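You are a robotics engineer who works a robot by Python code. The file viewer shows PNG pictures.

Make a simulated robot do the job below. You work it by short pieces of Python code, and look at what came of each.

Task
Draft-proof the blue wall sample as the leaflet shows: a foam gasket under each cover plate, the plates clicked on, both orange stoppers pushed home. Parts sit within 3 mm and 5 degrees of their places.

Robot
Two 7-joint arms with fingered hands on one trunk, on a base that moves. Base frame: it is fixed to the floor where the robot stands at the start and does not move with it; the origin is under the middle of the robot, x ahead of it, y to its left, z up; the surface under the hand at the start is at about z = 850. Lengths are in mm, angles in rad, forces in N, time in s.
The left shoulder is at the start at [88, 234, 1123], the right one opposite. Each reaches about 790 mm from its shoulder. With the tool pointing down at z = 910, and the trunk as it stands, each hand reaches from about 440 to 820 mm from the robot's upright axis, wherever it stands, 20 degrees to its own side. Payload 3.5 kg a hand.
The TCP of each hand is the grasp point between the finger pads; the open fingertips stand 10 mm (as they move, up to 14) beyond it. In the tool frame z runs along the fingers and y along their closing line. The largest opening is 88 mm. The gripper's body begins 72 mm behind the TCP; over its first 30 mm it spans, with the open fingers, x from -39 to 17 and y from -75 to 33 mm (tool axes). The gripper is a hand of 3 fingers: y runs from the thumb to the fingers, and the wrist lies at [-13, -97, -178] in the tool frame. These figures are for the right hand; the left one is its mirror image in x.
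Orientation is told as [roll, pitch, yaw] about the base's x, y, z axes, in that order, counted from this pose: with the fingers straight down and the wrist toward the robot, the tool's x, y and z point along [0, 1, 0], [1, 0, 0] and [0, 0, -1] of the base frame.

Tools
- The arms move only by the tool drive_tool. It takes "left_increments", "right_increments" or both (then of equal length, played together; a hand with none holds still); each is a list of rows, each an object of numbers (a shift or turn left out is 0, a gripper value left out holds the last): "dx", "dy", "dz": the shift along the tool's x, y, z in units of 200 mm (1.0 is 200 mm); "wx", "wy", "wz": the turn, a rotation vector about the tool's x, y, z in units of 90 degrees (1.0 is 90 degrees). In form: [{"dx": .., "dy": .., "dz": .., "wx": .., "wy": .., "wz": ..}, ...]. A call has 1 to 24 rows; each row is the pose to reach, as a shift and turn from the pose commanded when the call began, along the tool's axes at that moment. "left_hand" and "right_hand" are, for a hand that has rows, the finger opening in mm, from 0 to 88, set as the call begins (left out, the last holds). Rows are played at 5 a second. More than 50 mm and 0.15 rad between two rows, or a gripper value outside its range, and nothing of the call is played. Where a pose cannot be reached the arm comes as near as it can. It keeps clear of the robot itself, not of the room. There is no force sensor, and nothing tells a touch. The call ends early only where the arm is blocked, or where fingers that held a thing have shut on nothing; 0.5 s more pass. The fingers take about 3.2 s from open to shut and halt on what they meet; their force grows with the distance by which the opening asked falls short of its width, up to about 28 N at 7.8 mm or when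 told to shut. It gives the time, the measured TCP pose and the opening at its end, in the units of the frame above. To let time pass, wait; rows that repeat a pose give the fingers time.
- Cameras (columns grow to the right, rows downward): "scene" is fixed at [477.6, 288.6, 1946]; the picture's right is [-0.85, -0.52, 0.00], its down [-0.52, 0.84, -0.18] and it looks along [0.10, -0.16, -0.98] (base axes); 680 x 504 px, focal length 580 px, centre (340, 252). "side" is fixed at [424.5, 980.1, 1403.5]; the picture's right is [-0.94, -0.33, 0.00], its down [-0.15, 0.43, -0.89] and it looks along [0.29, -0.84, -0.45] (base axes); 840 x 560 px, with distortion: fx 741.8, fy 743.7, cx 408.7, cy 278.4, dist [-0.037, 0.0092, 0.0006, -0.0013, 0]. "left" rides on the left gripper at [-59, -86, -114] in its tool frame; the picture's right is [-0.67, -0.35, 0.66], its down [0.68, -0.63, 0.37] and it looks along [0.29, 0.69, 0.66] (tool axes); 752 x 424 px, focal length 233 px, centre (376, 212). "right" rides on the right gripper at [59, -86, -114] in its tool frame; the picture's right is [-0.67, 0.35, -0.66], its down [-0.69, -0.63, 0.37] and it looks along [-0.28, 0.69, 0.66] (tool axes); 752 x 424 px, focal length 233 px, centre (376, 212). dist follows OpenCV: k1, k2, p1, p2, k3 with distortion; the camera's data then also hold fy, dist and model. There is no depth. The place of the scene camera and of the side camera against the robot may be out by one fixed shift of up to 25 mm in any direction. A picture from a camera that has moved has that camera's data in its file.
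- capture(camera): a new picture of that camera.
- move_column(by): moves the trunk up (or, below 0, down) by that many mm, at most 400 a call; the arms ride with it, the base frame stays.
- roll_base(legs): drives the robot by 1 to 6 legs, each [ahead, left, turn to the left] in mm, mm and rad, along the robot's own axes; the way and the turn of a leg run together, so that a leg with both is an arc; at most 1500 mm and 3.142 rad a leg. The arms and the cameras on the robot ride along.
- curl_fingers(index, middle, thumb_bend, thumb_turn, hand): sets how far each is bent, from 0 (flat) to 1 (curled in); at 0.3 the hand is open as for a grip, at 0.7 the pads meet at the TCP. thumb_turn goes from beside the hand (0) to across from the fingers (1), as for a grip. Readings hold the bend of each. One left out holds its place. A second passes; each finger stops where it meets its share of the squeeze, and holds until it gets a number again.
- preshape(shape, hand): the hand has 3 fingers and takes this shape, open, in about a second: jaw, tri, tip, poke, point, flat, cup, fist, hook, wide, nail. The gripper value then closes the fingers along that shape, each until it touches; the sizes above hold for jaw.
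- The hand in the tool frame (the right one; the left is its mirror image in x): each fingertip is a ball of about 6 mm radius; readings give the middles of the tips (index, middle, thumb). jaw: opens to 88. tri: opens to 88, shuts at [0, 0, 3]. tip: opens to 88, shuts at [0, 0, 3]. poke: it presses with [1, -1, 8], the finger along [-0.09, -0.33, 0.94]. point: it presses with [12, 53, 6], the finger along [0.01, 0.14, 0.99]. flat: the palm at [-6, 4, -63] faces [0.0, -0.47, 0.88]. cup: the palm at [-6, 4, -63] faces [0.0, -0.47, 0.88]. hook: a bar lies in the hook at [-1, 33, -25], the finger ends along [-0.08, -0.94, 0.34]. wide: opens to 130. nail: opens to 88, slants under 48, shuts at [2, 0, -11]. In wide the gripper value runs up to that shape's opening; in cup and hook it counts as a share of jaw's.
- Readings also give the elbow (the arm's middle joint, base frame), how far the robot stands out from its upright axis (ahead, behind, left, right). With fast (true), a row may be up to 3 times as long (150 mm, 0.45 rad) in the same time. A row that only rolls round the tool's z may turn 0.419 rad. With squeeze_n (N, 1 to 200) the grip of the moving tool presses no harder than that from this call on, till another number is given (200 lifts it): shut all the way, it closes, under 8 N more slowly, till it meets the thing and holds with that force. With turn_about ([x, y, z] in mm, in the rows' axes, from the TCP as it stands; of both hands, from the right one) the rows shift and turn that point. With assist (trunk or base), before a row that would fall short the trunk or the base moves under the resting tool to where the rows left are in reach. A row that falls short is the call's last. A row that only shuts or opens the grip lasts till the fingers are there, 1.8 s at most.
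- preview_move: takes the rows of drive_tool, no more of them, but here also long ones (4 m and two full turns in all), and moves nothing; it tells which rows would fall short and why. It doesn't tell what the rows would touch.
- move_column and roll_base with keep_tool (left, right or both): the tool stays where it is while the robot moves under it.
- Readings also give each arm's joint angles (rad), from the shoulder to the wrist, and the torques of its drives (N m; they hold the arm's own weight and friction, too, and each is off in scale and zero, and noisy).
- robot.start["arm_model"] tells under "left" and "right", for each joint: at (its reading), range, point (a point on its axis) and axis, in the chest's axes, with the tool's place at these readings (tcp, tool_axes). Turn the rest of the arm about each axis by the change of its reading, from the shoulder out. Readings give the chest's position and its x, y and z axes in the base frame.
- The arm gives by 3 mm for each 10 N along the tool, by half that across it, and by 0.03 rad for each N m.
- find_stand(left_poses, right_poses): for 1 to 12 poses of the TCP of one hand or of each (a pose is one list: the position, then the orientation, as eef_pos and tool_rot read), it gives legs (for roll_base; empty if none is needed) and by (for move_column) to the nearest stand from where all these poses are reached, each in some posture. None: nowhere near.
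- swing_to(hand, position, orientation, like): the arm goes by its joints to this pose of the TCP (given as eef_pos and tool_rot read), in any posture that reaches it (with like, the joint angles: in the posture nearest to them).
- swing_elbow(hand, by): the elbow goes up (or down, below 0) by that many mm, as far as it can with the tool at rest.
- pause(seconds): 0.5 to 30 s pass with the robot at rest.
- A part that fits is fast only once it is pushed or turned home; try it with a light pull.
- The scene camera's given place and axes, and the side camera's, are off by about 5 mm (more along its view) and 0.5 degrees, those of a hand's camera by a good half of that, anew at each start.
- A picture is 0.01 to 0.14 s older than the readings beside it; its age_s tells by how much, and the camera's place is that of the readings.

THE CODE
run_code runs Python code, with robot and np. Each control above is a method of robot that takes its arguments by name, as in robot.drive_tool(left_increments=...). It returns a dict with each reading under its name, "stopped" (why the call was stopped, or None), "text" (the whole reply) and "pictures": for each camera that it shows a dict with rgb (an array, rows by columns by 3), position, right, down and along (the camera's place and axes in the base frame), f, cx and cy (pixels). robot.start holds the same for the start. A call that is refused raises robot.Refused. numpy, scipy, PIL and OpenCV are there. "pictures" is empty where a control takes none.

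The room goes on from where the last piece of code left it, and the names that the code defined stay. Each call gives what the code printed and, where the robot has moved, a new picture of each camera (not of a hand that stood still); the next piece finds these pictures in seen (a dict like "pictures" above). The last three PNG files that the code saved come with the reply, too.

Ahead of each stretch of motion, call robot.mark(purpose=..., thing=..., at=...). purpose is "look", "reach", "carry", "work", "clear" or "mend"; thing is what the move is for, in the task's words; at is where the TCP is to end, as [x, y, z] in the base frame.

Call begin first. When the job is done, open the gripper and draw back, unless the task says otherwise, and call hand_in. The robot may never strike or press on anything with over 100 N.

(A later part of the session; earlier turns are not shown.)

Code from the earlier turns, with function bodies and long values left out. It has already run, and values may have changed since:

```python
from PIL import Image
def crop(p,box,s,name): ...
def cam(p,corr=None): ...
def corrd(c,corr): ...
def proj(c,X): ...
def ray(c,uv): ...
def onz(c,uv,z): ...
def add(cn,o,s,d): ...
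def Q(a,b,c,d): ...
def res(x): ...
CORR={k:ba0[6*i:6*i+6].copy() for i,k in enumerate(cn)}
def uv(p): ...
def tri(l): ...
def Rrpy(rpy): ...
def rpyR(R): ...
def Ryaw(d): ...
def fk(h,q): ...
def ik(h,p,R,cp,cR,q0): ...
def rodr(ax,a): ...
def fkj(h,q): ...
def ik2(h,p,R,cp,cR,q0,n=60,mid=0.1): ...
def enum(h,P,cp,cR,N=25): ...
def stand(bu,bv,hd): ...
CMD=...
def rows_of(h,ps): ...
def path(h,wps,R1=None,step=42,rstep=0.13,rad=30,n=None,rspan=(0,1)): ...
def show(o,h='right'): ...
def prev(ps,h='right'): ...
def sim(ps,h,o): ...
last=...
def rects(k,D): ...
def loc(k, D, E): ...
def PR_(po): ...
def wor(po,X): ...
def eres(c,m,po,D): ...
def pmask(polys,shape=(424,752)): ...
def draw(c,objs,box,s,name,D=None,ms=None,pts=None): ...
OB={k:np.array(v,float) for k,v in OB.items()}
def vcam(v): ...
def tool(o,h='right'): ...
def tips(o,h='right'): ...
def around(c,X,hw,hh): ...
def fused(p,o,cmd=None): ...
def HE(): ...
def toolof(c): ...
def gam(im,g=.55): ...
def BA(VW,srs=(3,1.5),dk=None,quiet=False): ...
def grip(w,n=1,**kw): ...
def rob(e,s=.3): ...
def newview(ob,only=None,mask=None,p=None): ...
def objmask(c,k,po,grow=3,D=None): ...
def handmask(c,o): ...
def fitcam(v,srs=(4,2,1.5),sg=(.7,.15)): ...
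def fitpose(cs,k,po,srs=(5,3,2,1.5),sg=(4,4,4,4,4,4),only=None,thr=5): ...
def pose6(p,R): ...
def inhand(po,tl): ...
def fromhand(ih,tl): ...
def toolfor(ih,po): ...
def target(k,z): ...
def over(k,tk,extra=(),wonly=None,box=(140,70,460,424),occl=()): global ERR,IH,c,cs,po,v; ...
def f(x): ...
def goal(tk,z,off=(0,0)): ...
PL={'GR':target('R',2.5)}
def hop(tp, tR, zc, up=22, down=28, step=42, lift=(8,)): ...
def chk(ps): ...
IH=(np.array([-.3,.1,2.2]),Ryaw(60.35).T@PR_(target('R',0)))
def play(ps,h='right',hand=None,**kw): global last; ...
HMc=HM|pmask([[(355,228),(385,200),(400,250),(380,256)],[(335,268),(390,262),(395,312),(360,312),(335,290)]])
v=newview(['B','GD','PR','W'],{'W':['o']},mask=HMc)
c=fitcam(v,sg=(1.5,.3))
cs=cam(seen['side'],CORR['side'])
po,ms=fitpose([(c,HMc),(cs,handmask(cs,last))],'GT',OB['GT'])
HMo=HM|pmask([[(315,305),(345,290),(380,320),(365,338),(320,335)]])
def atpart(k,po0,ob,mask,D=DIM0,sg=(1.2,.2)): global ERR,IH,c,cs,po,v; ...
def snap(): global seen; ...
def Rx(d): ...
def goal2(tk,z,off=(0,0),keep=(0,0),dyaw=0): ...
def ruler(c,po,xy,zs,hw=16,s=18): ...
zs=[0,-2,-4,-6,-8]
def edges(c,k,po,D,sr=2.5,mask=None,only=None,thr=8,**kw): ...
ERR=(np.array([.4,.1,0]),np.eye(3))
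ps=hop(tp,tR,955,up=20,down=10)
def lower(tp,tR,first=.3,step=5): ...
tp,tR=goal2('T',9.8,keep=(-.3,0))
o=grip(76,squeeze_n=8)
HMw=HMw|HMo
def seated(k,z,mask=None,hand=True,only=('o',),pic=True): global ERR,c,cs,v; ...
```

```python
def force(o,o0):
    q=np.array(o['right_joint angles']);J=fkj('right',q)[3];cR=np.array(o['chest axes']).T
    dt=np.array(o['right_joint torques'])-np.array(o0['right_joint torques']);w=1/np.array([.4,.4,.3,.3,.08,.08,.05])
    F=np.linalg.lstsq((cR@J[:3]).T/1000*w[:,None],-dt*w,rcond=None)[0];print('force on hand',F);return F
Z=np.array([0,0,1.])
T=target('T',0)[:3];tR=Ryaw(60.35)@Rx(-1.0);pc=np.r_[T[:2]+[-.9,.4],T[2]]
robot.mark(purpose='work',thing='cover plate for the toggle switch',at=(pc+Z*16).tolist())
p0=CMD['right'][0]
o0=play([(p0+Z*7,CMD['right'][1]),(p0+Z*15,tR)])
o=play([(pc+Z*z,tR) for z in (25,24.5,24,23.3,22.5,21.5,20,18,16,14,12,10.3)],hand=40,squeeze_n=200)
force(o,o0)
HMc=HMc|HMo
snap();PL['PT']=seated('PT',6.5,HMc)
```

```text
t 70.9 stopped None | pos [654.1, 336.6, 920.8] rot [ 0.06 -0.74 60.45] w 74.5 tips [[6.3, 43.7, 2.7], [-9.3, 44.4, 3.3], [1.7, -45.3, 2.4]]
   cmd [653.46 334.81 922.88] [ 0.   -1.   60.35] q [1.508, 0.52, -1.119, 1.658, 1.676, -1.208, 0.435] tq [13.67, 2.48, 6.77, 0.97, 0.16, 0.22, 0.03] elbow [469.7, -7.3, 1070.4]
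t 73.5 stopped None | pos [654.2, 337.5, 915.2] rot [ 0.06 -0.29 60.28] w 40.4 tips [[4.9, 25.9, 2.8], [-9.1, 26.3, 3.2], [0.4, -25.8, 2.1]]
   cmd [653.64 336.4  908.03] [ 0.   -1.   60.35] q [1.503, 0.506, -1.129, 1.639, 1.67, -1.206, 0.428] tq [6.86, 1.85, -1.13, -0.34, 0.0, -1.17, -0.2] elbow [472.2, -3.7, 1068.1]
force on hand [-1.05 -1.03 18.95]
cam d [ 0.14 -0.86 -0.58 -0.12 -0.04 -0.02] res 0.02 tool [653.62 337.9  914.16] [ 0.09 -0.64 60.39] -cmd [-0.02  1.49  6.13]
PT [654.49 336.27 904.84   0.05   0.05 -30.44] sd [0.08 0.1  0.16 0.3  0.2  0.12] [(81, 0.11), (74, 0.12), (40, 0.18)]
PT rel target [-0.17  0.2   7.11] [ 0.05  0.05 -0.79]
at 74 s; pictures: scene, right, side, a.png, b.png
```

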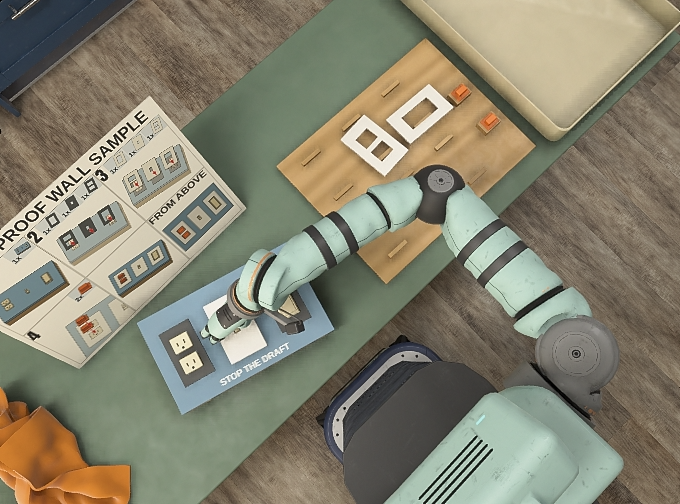

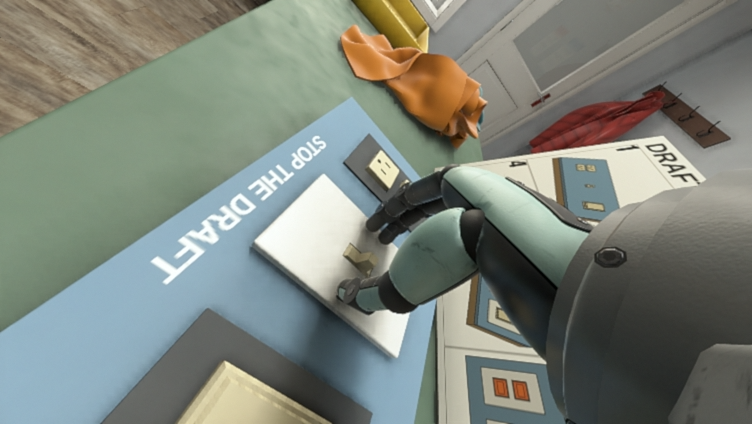

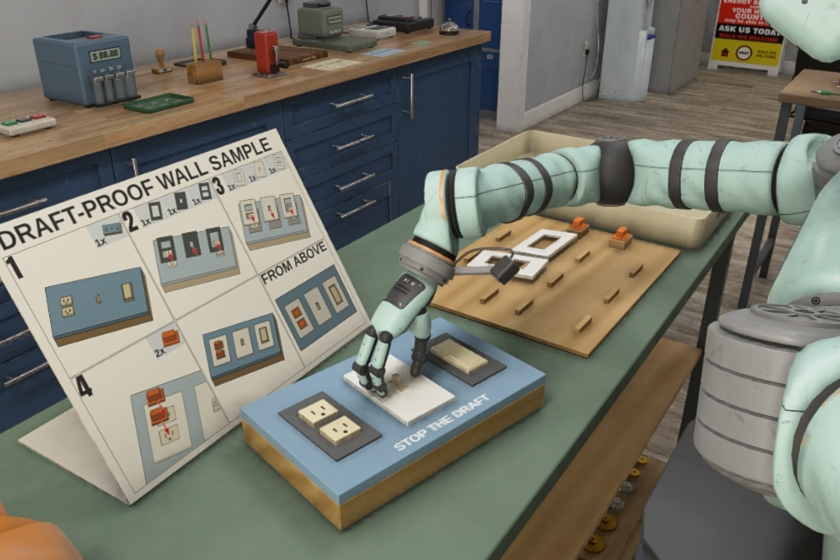

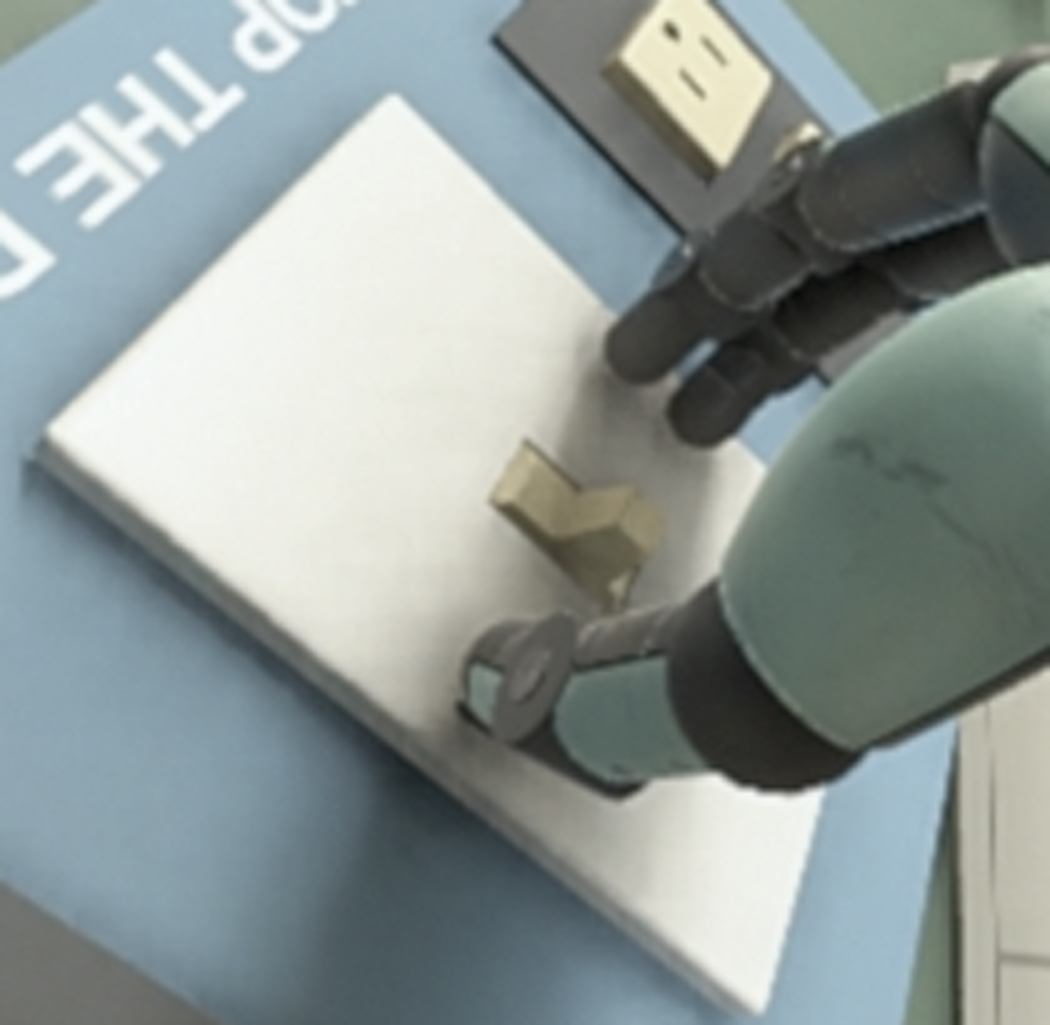

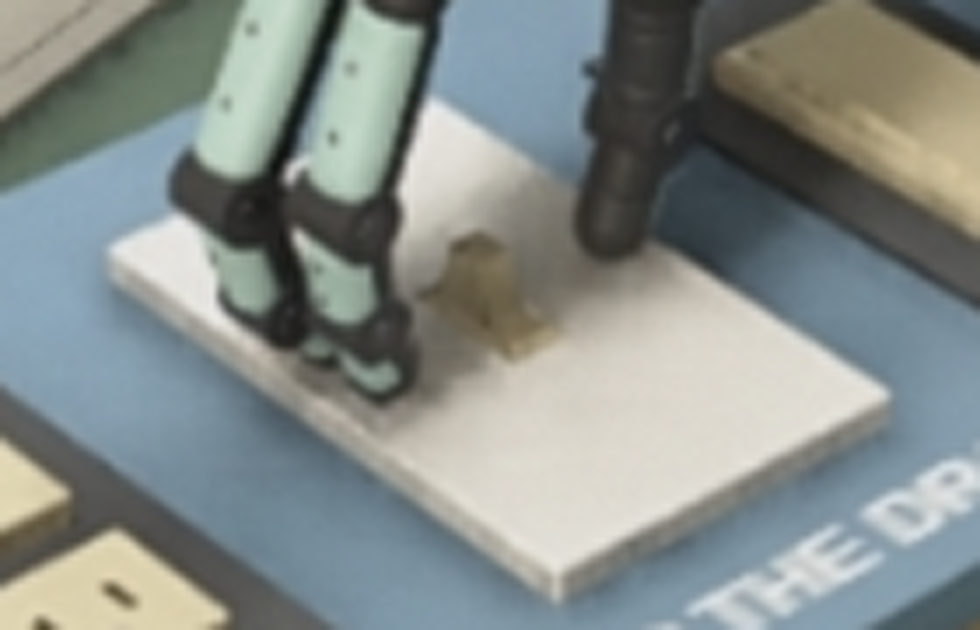

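```python
side19=seen['side']
o=play([(pc+Z*z,tR) for z in (8.5,6.7,5)]);force(o,o0)
snap();PL['PT']=seated('PT',6.5,HMc)
Image.fromarray(np.hstack([ruler(c,PL['PT'],(-57,-35),zs),ruler(cs,PL['PT'],(-57,35),zs)])).save('b.png')
```

```text
t 74.3 stopped None | pos [654.3, 337.6, 915.0] rot [ 0.   -0.29 60.28] w 40.4 tips [[4.9, 25.9, 2.8], [-9.1, 26.3, 3.2], [0.4, -25.8, 2.1]]
   cmd [653.64 336.4  902.73] [ 0.   -1.   60.35] q [1.503, 0.504, -1.129, 1.635, 1.67, -1.206, 0.426] tq [1.96, 1.09, -6.21, -0.68, 0.12, -2.08, -0.2] elbow [472.2, -3.7, 1068.1]
force on hand [-0.15 -1.62 31.03]
cam d [ 0.46 -1.36 -0.56 -0.21 -0.14 -0.11] res 0.06 tool [653.92 338.66 913.03] [ 0.1  -0.79 60.36] -cmd [ 0.28  2.26 10.3 ]
PT [654.4  336.56 905.09   0.21   0.1  -30.5 ] sd [0.08 0.1  0.15 0.29 0.19 0.11] [(67, 0.11), (74, 0.1), (40, 0.32)]
PT rel target [-0.39  0.41  7.36] [ 0.21  0.1  -0.85]
at 74 s; pictures: scene, side, a.png, b.png
```

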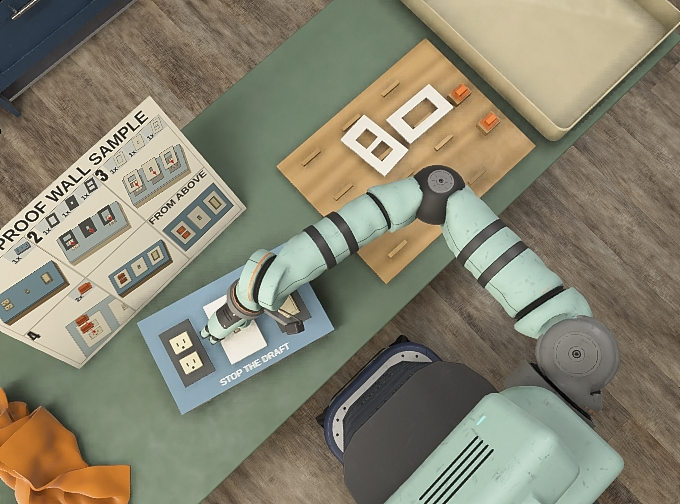

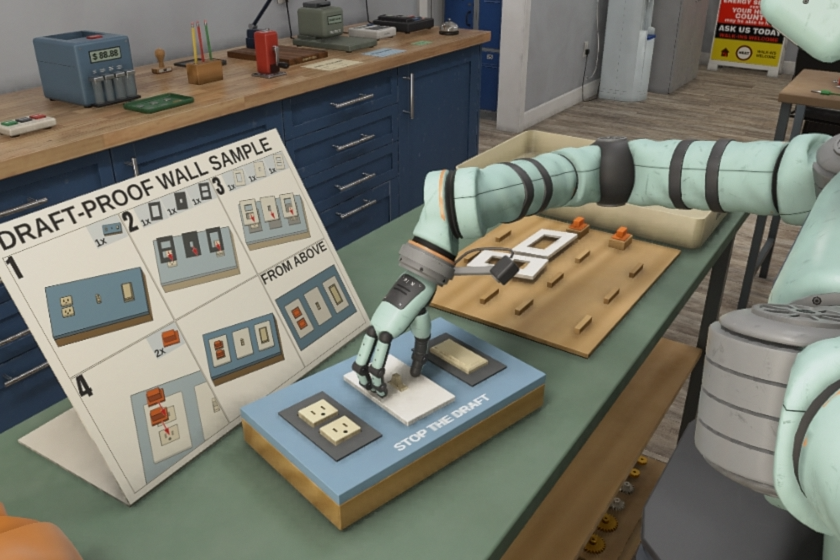

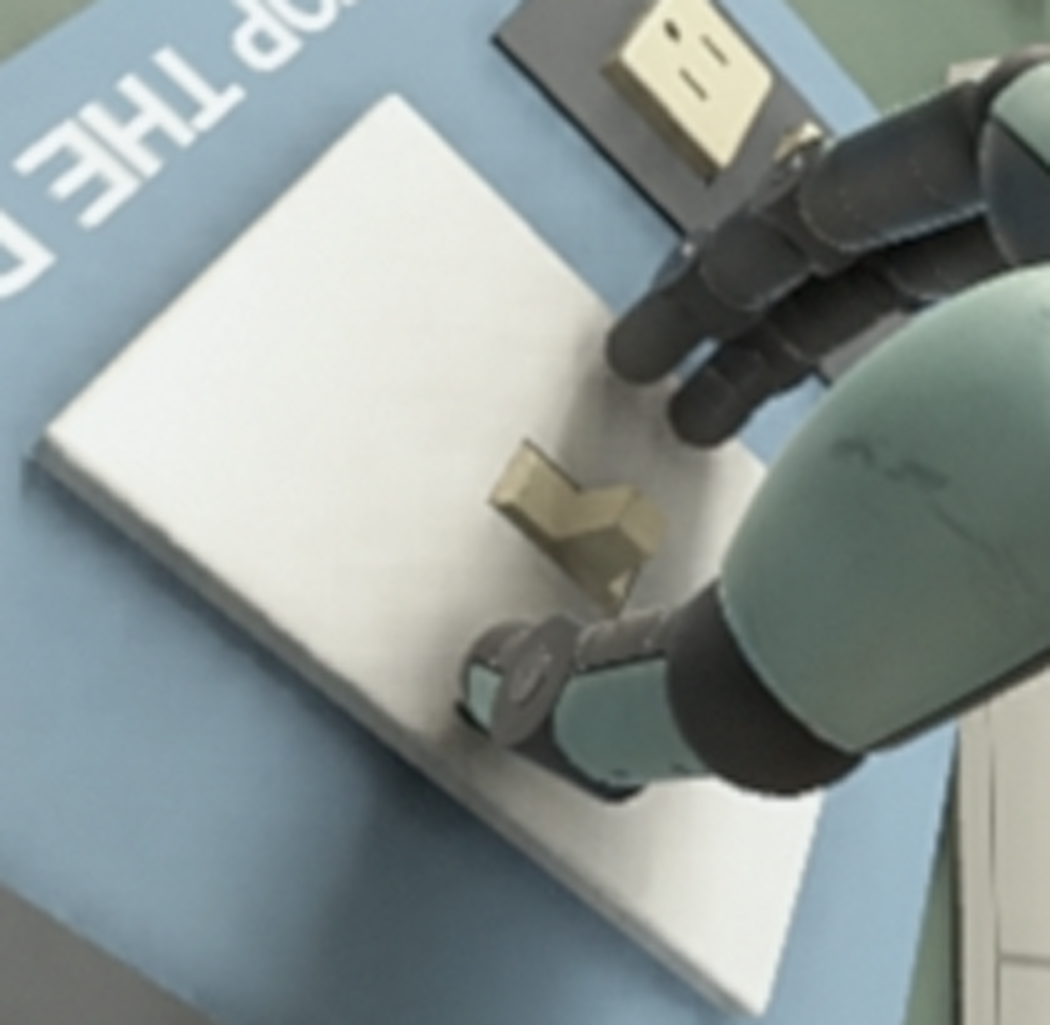

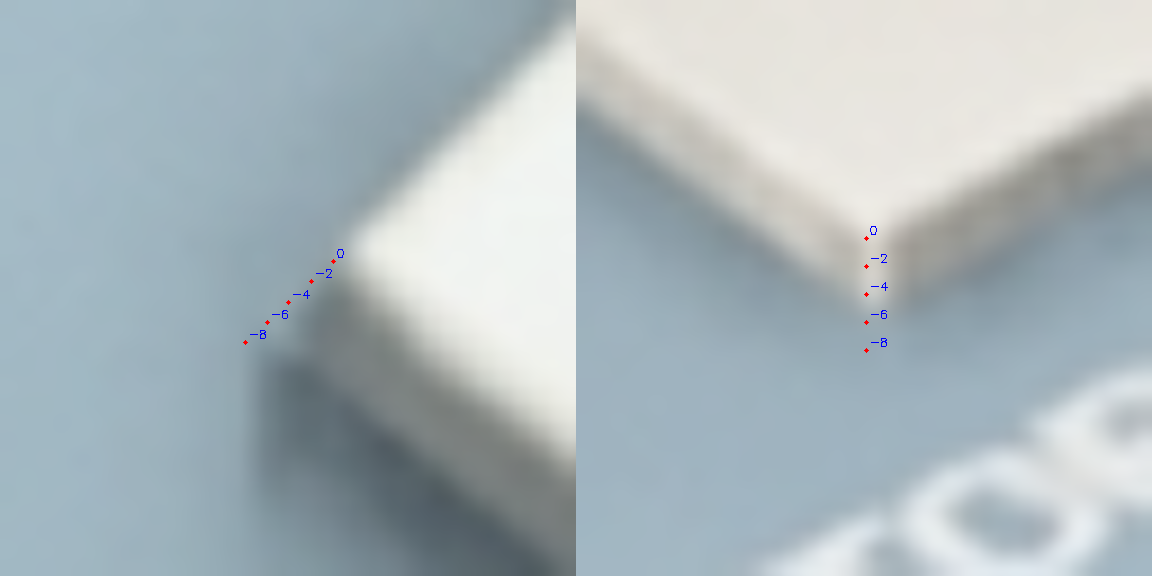

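```python
def pulltest(k,pc,tR,zg=10.3):
    global o0
    play([(pc+Z*13,tR),(pc+Z*20,tR)])
    o0=play([(pc+Z*z,tR) for z in (22,23,23.5,23.5,23,22,20.5,17,13,zg)],hand=77)
    o1=grip(0,squeeze_n=4);force(o1,o0)
    o=play([(pc+Z*(zg+1.5),tR),(pc+Z*(zg+3),tR)]);force(o,o0)
    return o
of=o0
robot.mark(purpose='work',thing='cover plate for the toggle switch, light pull',at=(pc+Z*13).tolist())
o=pulltest('PT',pc+[0,-.7,0],tR);force(o,of)
snap();pp=seated('PT',7,HMw)
```

```text
t 75.2 stopped None | pos [654.5, 336.1, 915.5] rot [ 0.11 -0.74 60.56] w 42.6 tips [[4.9, 25.9, 2.8], [-8.8, 25.9, 3.9], [0.9, -28.3, 2.7]]
   cmd [653.64 335.7  917.73] [ 0.   -1.   60.35] q [1.503, 0.517, -1.124, 1.656, 1.665, -1.203, 0.435] tq [13.64, 3.34, 6.55, 1.44, 0.07, 0.28, -0.02] elbow [468.5, -6.3, 1070.2]
t 77.6 stopped None | pos [655.5, 335.4, 906.7] rot [ 0.   -0.8  60.45] w 76.8 tips [[5.3, 45.0, 3.1], [-8.1, 45.1, 2.6], [0.7, -45.1, 2.0]]
   cmd [653.64 335.7  908.03] [ 0.   -1.   60.35] q [1.482, 0.511, -1.131, 1.653, 1.644, -1.187, 0.422] tq [13.73, 2.37, 5.85, 0.98, 0.13, 0.07, 0.01] elbow [468.0, -1.2, 1062.8]
t 78.8 stopped None | pos [655.6, 335.8, 906.9] rot [ 0.06 -0.63 60.45] w 65.0 tips [[5.0, 39.7, 3.8], [-9.2, 38.4, 2.6], [0.6, -40.4, 1.4]]
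   cmd [653.64 335.7  908.03] [ 0.   -1.   60.35] q [1.485, 0.511, -1.131, 1.649, 1.648, -1.19, 0.422] tq [12.96, 3.08, 5.29, 1.34, 0.07, -0.04, 0.01] elbow [467.8, -4.0, 1063.6]
force on hand [0.19 0.49 0.96]
t 79.3 stopped None | pos [655.5, 335.7, 907.6] rot [ 0.17 -0.86 60.56] w 65.4 tips [[5.0, 39.7, 3.8], [-8.9, 39.0, 4.5], [0.6, -40.4, 1.4]]
   cmd [653.64 335.7  911.03] [ 0.   -1.   60.35] q [1.485, 0.513, -1.129, 1.655, 1.646, -1.189, 0.424] tq [14.96, 3.35, 7.19, 1.46, 0.24, 0.23, 0.05] elbow [467.8, -4.0, 1063.6]
force on hand [ 1.28  1.58 -4.29]
force on hand [ 1.29  1.65 -2.85]
cam d [-0.42 -0.01  0.02 -0.01  0.07  0.02] res 0.0 tool [654.35 335.94 908.36] [ 0.13 -0.88 60.54] -cmd [ 0.71  0.23 -2.66]
PT [654.78 336.05 904.39  -0.46   0.15 -30.35] sd [0.08 0.09 0.13 0.22 0.16 0.12] [(93, 0.04), (56, 0.12), (42, 0.13)]
PT rel target [0.19 0.16 6.66] [-0.46  0.15 -0.7 ]
at 79 s; pictures: scene, right, side, a.png, b.png
```

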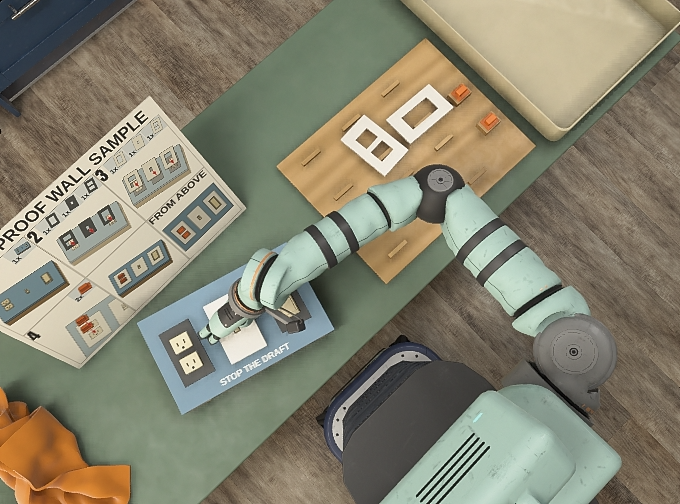

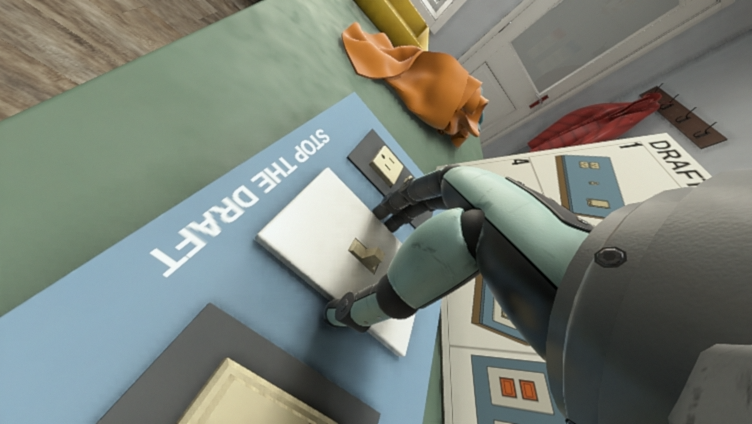

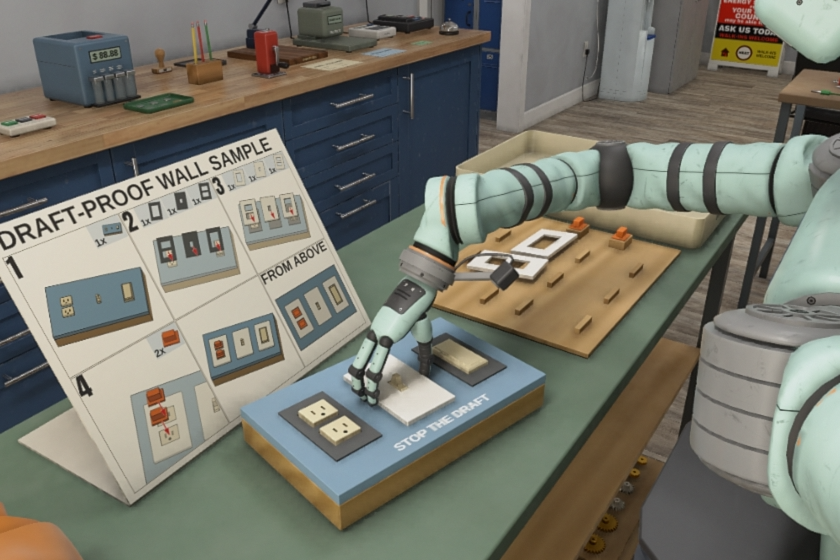

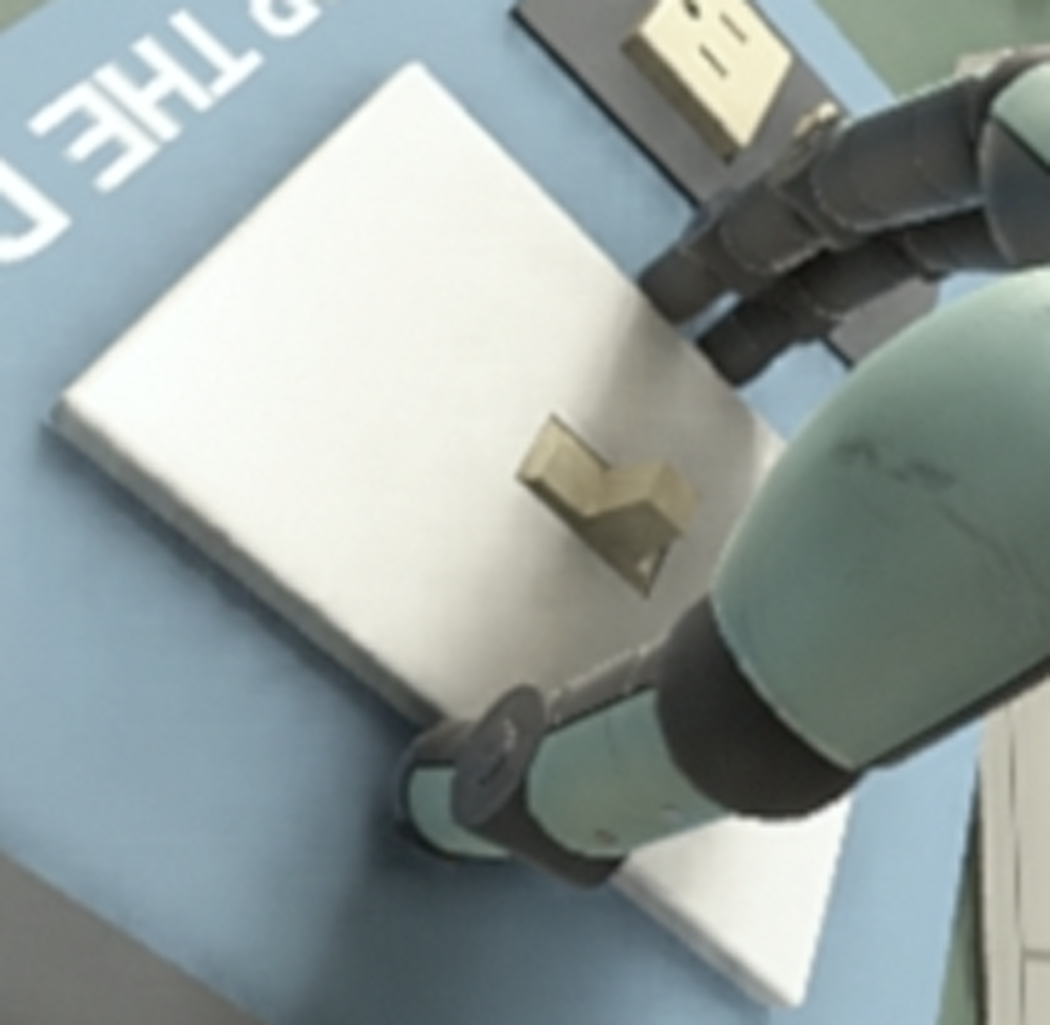

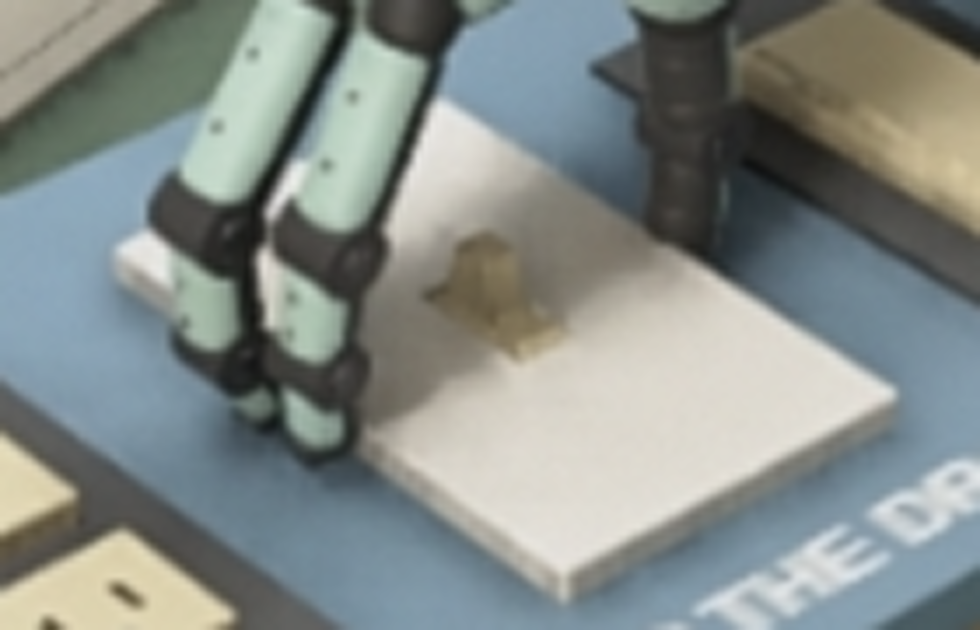

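```python
o=play([(CMD['right'][0]+Z*2.2,tR)],hand=58);force(o,of)
snap();pp=seated('PT',7,HMw,pic=False)
```

```text
t 80.0 stopped None | pos [654.3, 336.7, 913.3] rot [ 0.17 -0.97 60.56] w 63.7 tips [[4.7, 36.9, 3.3], [-9.3, 38.4, 3.6], [0.3, -37.5, 3.4]]
   cmd [653.64 335.7  913.23] [ 0.   -1.   60.35] q [1.491, 0.517, -1.126, 1.658, 1.655, -1.194, 0.428] tq [13.67, 2.71, 5.82, 1.04, 0.21, 0.07, -0.02] elbow [469.1, -4.9, 1066.1]
force on hand [0.51 0.49 1.11]
cam d [-0.22  0.46  0.08  0.06  0.07  0.09] res 0.01 tool [653.77 335.9  912.75] [ 0.05 -0.85 60.53] -cmd [ 0.13  0.19 -0.48]
PT [654.86 336.38 904.47  -0.75   0.24 -30.32] sd [0.08 0.09 0.13 0.22 0.17 0.13] [(93, 0.1), (56, 0.13), (41, 0.12)]
PT rel target [0.09 0.49 6.74] [-0.75  0.24 -0.67]
at 80 s; pictures: scene, right, side
```

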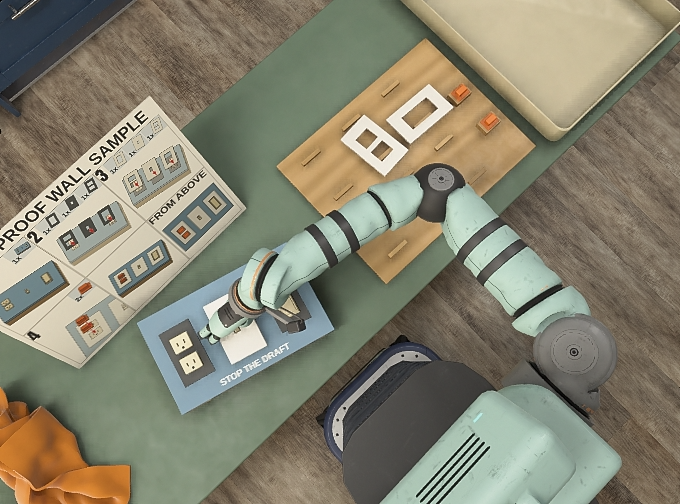

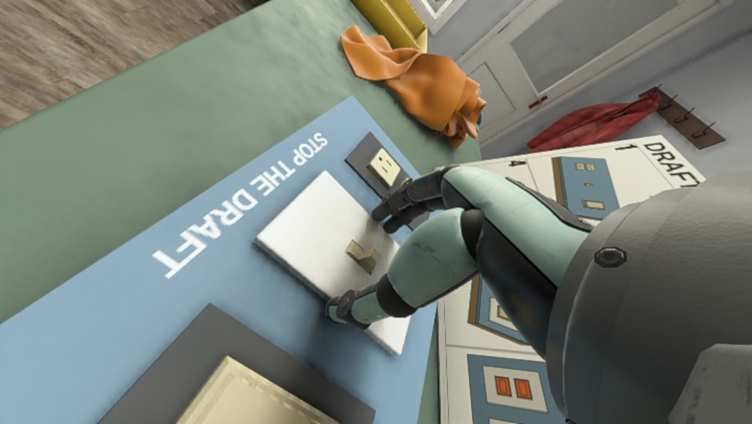

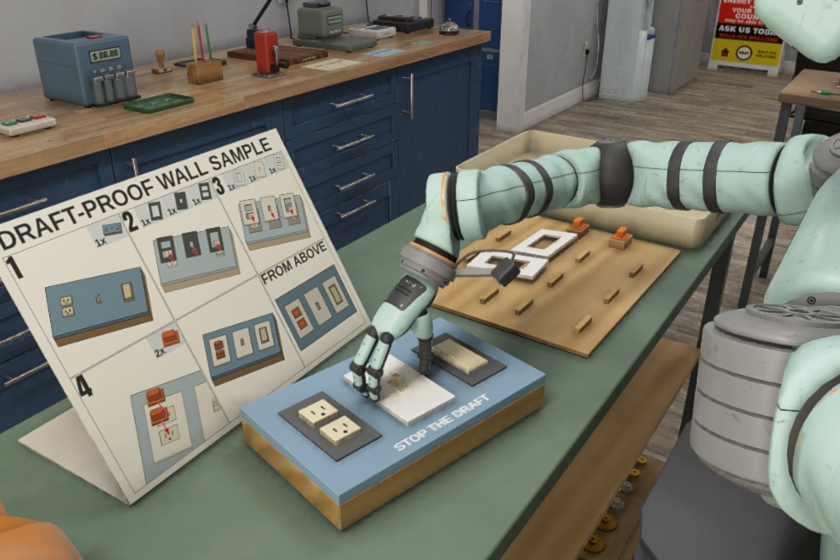

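```python
PL['PT']=pp
tR=Ryaw(-17.5)@Rx(2.0);tp=np.r_[OB['PR'][:2]+[.1,0],870.2]
ps=hop(tp,tR,955,up=18,down=30,step=45);chk(ps)
robot.mark(purpose='reach',thing='cover plate for the rocker switch',at=tp.tolist())
o=play(ps,hand=80,squeeze_n=200)
snap();atpart('PR',OB['PR'],['B','PD','W'],HMw)
crop(seen['side'],around(cs,po[:3],55,35),9,'b.png')
```

```text
19 every row is in reach
t 84.4 stopped None | pos [578.3, -192.0, 870.5] rot [ -0.06   1.89 -17.36] w 79.2 tips [[5.2, 46.2, 2.5], [-9.9, 45.7, 4.5], [0.3, -47.2, 2.8]]
   cmd [ 578.4 -192.2  870.2] [  0.    2.  -17.5] q [0.986, 1.609, -1.04, 1.772, 1.464, -0.867, 0.901] tq [8.3, 7.64, 5.79, 0.3, 0.09, 0.1, 0.04] elbow [209.3, -192.1, 1140.0]
cam d [-1.12  0.67  0.32 -0.32 -0.39 -0.02] res 0.18 tool [ 578.75 -192.28  870.15] [ -0.15   1.41 -17.3 ] -cmd [ 0.35 -0.08 -0.05]
PR [ 578.83 -191.8   868.89   -6.45    0.18 -107.66] sd [0.15 0.09 0.21 0.27 0.21 0.15] [(160, 0.14), (69, 0.24)]
in hand [ 0.48 -0.04  1.26]
tips in part frame [[-5.0, 46.1, 2.8], [10.1, 45.9, 0.9], [0.5, -46.8, -5.7]]
at 84 s; pictures: scene, right, side, a.png, b.png
```

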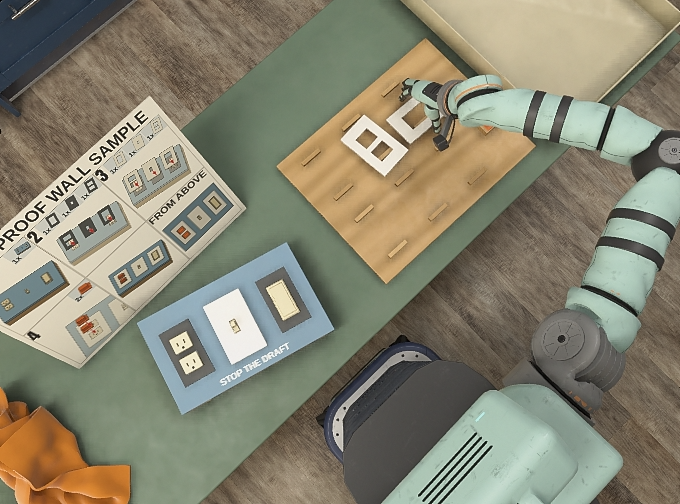

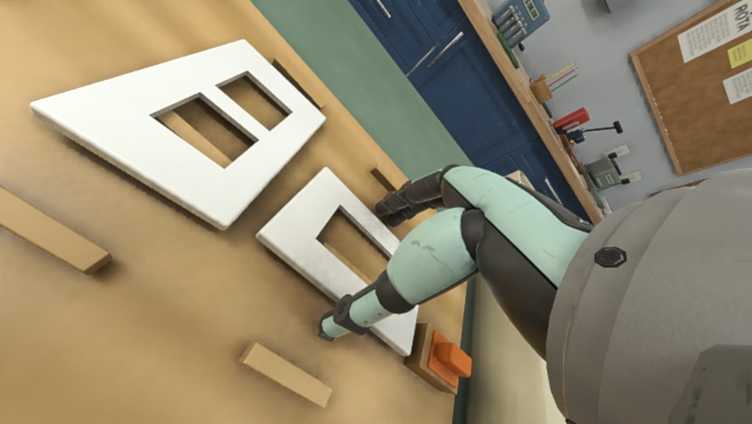

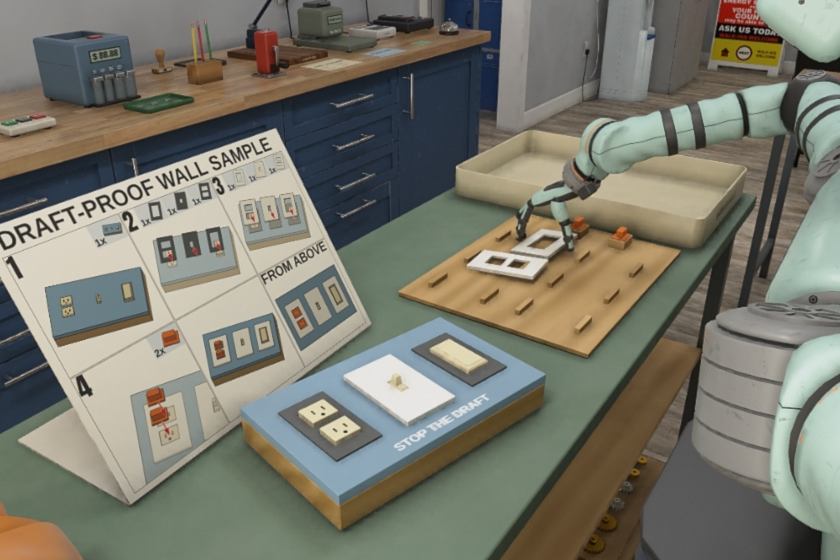

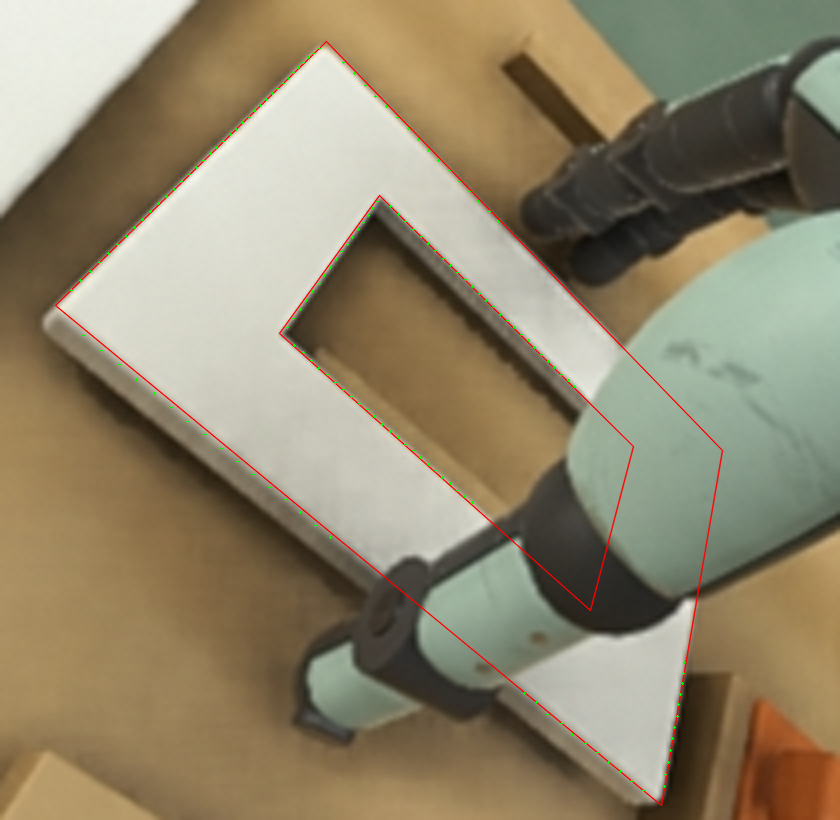

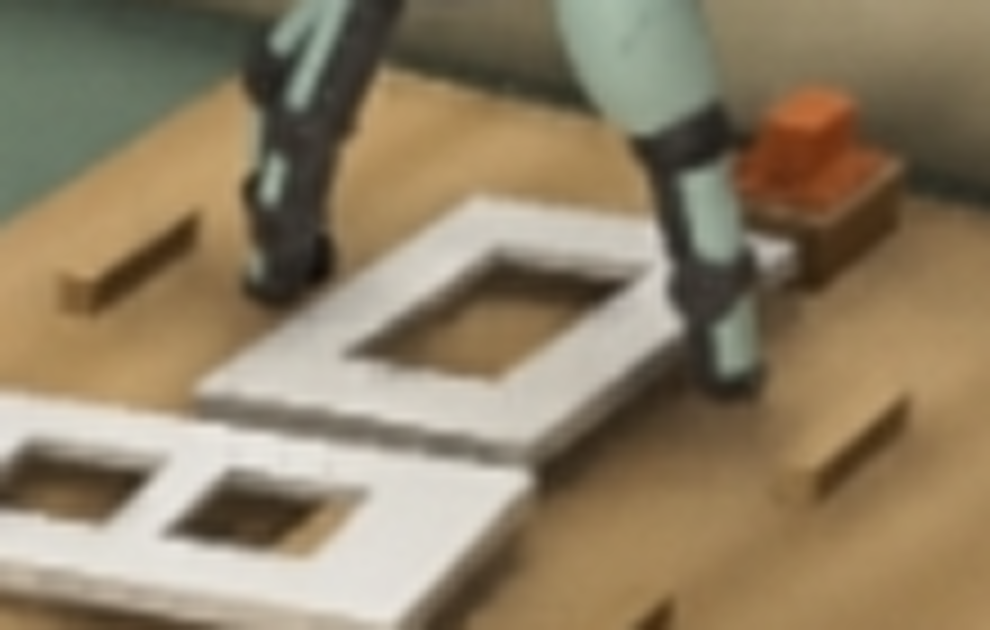

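```python
vPR=v;o0=last
tR=Ryaw(-17.6)@Rx(3.3);tp=CMD['right'][0]+[0,0,-.6]
o=play([(tp,tR)]);force(o,o0)
o=grip(56,squeeze_n=4);force(o,o0)
snap();atpart('PR',po,['B','PD','W'],HMw)
crop(seen['side'],around(cs,po[:3],55,35),9,'b.png')
```

```text
t 84.9 stopped None | pos [578.3, -192.4, 870.5] rot [ -0.06   3.09 -17.88] w 77.9 tips [[5.2, 46.2, 2.5], [-8.7, 46.4, 2.3], [0.3, -47.2, 2.8]]
   cmd [ 578.4 -192.2  869.6] [ -0.    3.3 -17.6] q [1.0, 1.599, -1.044, 1.756, 1.497, -0.906, 0.897] tq [8.28, 7.03, 5.37, 0.11, 0.25, 0.13, 0.01] elbow [217.3, -192.4, 1137.9]
force on hand [-0.27 -0.43  1.04]
t 86.0 stopped None | pos [579.5, -191.9, 870.5] rot [ -0.06   3.04 -17.7 ] w 68.1 tips [[5.2, 39.9, 4.3], [-9.2, 42.0, 3.5], [-0.3, -39.5, 2.8]]
   cmd [ 578.4 -192.2  869.6] [ -0.    3.3 -17.6] q [1.0, 1.599, -1.042, 1.758, 1.494, -0.904, 0.901] tq [7.04, 8.49, 4.93, 0.36, 0.27, -0.15, 0.01] elbow [217.3, -192.4, 1137.9]
force on hand [ 2.62 -0.38  0.15]
cam d [-0.82  0.32  0.38 -0.28 -0.42 -0.13] res 0.14 tool [ 579.69 -192.25  870.01] [ -0.11   2.57 -17.72] -cmd [ 1.29 -0.05  0.41]
PR [ 579.8  -191.54  869.95   -6.87   -0.1  -106.79] sd [0.22 0.11 0.36 0.29 0.29 0.15] [(148, 0.17), (64, 0.2)]
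in hand [ 0.71 -0.1   0.06]
tips in part frame [[-3.8, 40.3, -1.2], [10.6, 42.1, -0.3], [0.4, -39.1, -5.7]]
at 86 s; pictures: scene, right, side, a.png, b.png
```

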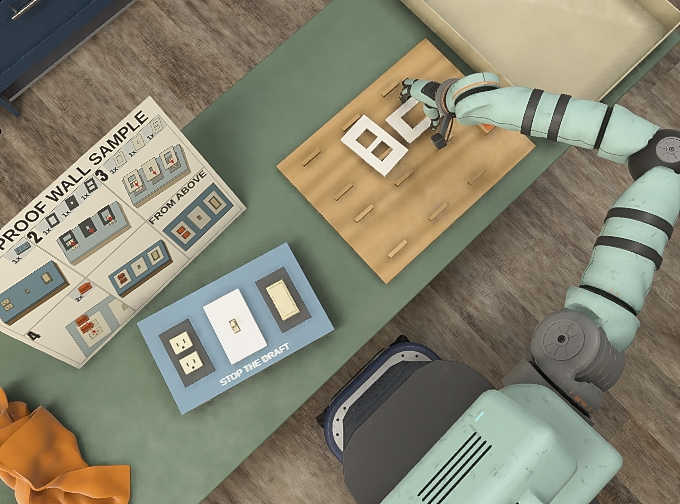

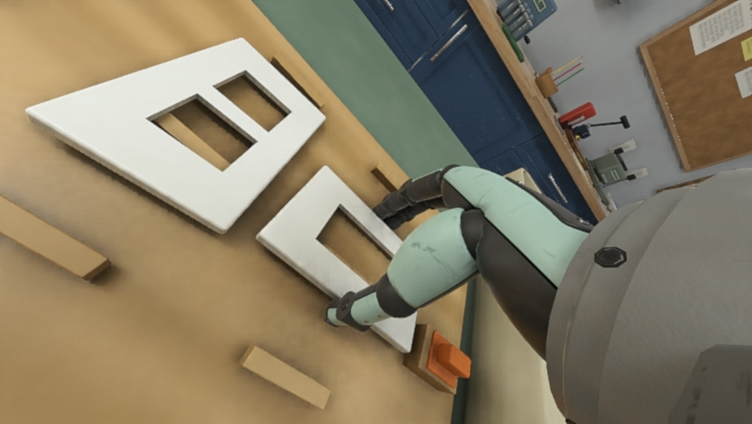

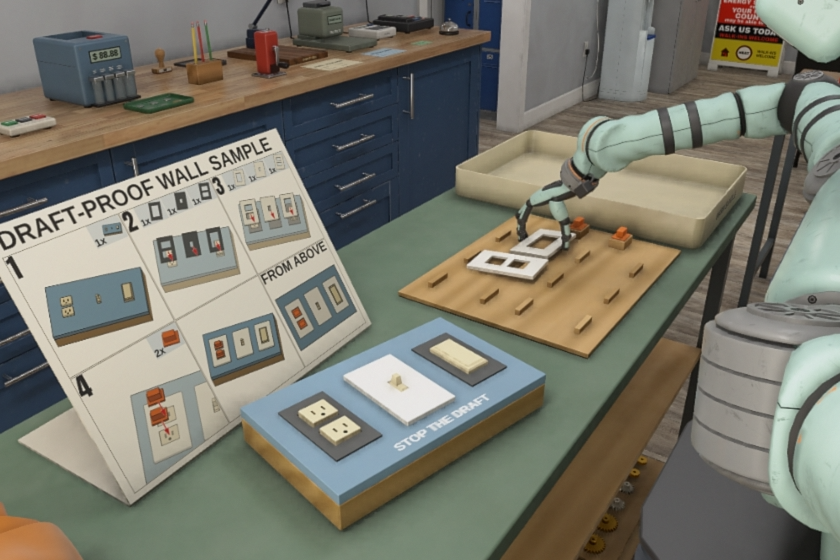

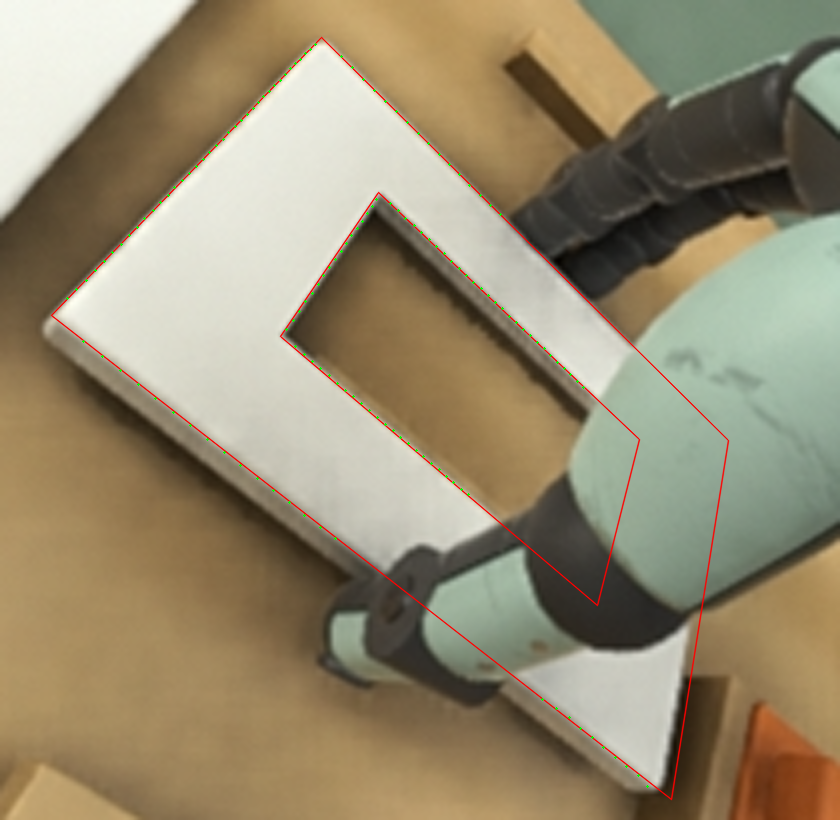

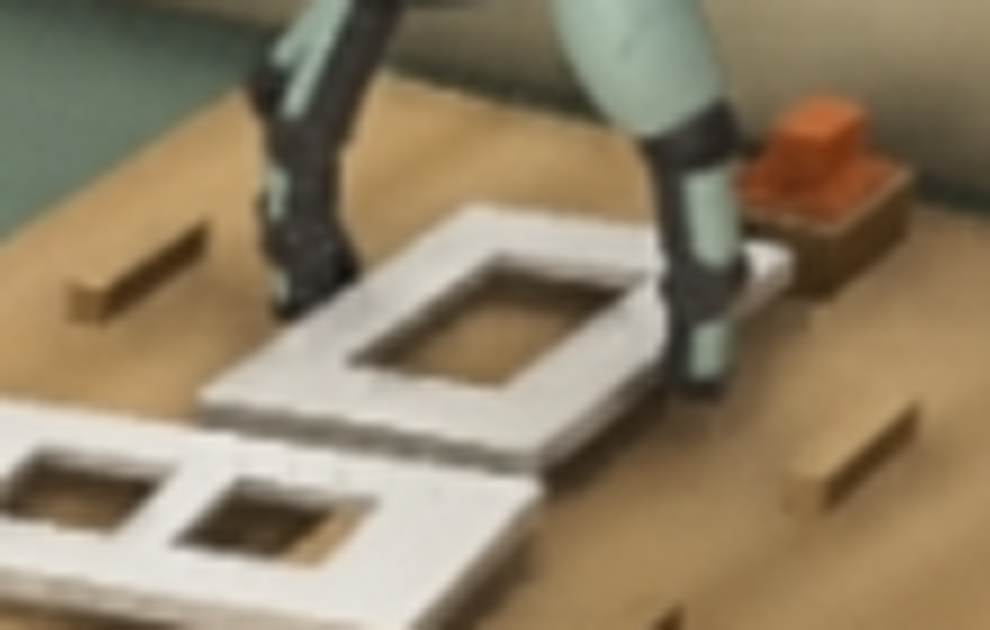

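```python
vPR2=v
robot.mark(purpose='carry',thing='cover plate for the rocker switch',at=[607,253,909])
p0,Rc=CMD['right']
o=play([(p0+Z*z,Rc) for z in (1.5,4,9,16)],hand=0,squeeze_n=5)
snap();atpart('PR',fromhand((IH[0]+[.6,0,.5],IH[1]),(CMD['right'][0]+[.5,0,-1.],ERR[1]@Rc)),['B','PD','W'],HMo)
crop(seen['side'],around(cs,po[:3],55,35),9,'b.png')
```

```text
t 87.3 stopped None | pos [578.8, -192.2, 885.7] rot [ -0.11   3.32 -17.76] w 69.2 tips [[5.3, 39.0, 4.6], [-8.9, 39.8, 3.4], [-0.2, -39.1, 2.7]]
   cmd [ 578.4 -192.2  885.6] [ -0.    3.3 -17.6] q [1.023, 1.618, -1.031, 1.766, 1.543, -0.941, 0.89] tq [9.48, 8.84, 6.73, -0.55, 0.04, 0.18, -0.01] elbow [208.9, -190.0, 1143.5]
cam d [-0.49  0.57 -0.53 -0.11 -0.01  0.01] res 0.14 tool [ 578.04 -191.97  885.69] [ -0.01   3.22 -17.63] -cmd [-0.36  0.22  0.09]
PR [ 578.56 -191.42  883.25   -5.82   -0.65 -107.57] sd [0.15 0.09 0.2  0.25 0.24 0.14] [(160, 0.23), (68, 0.25)]
in hand [0.69 0.46 2.42]
tips in part frame [[-4.6, 38.6, -0.4], [9.6, 39.3, 0.7], [0.9, -39.5, -2.1]]
at 87 s; pictures: scene, right, side, a.png, b.png
```

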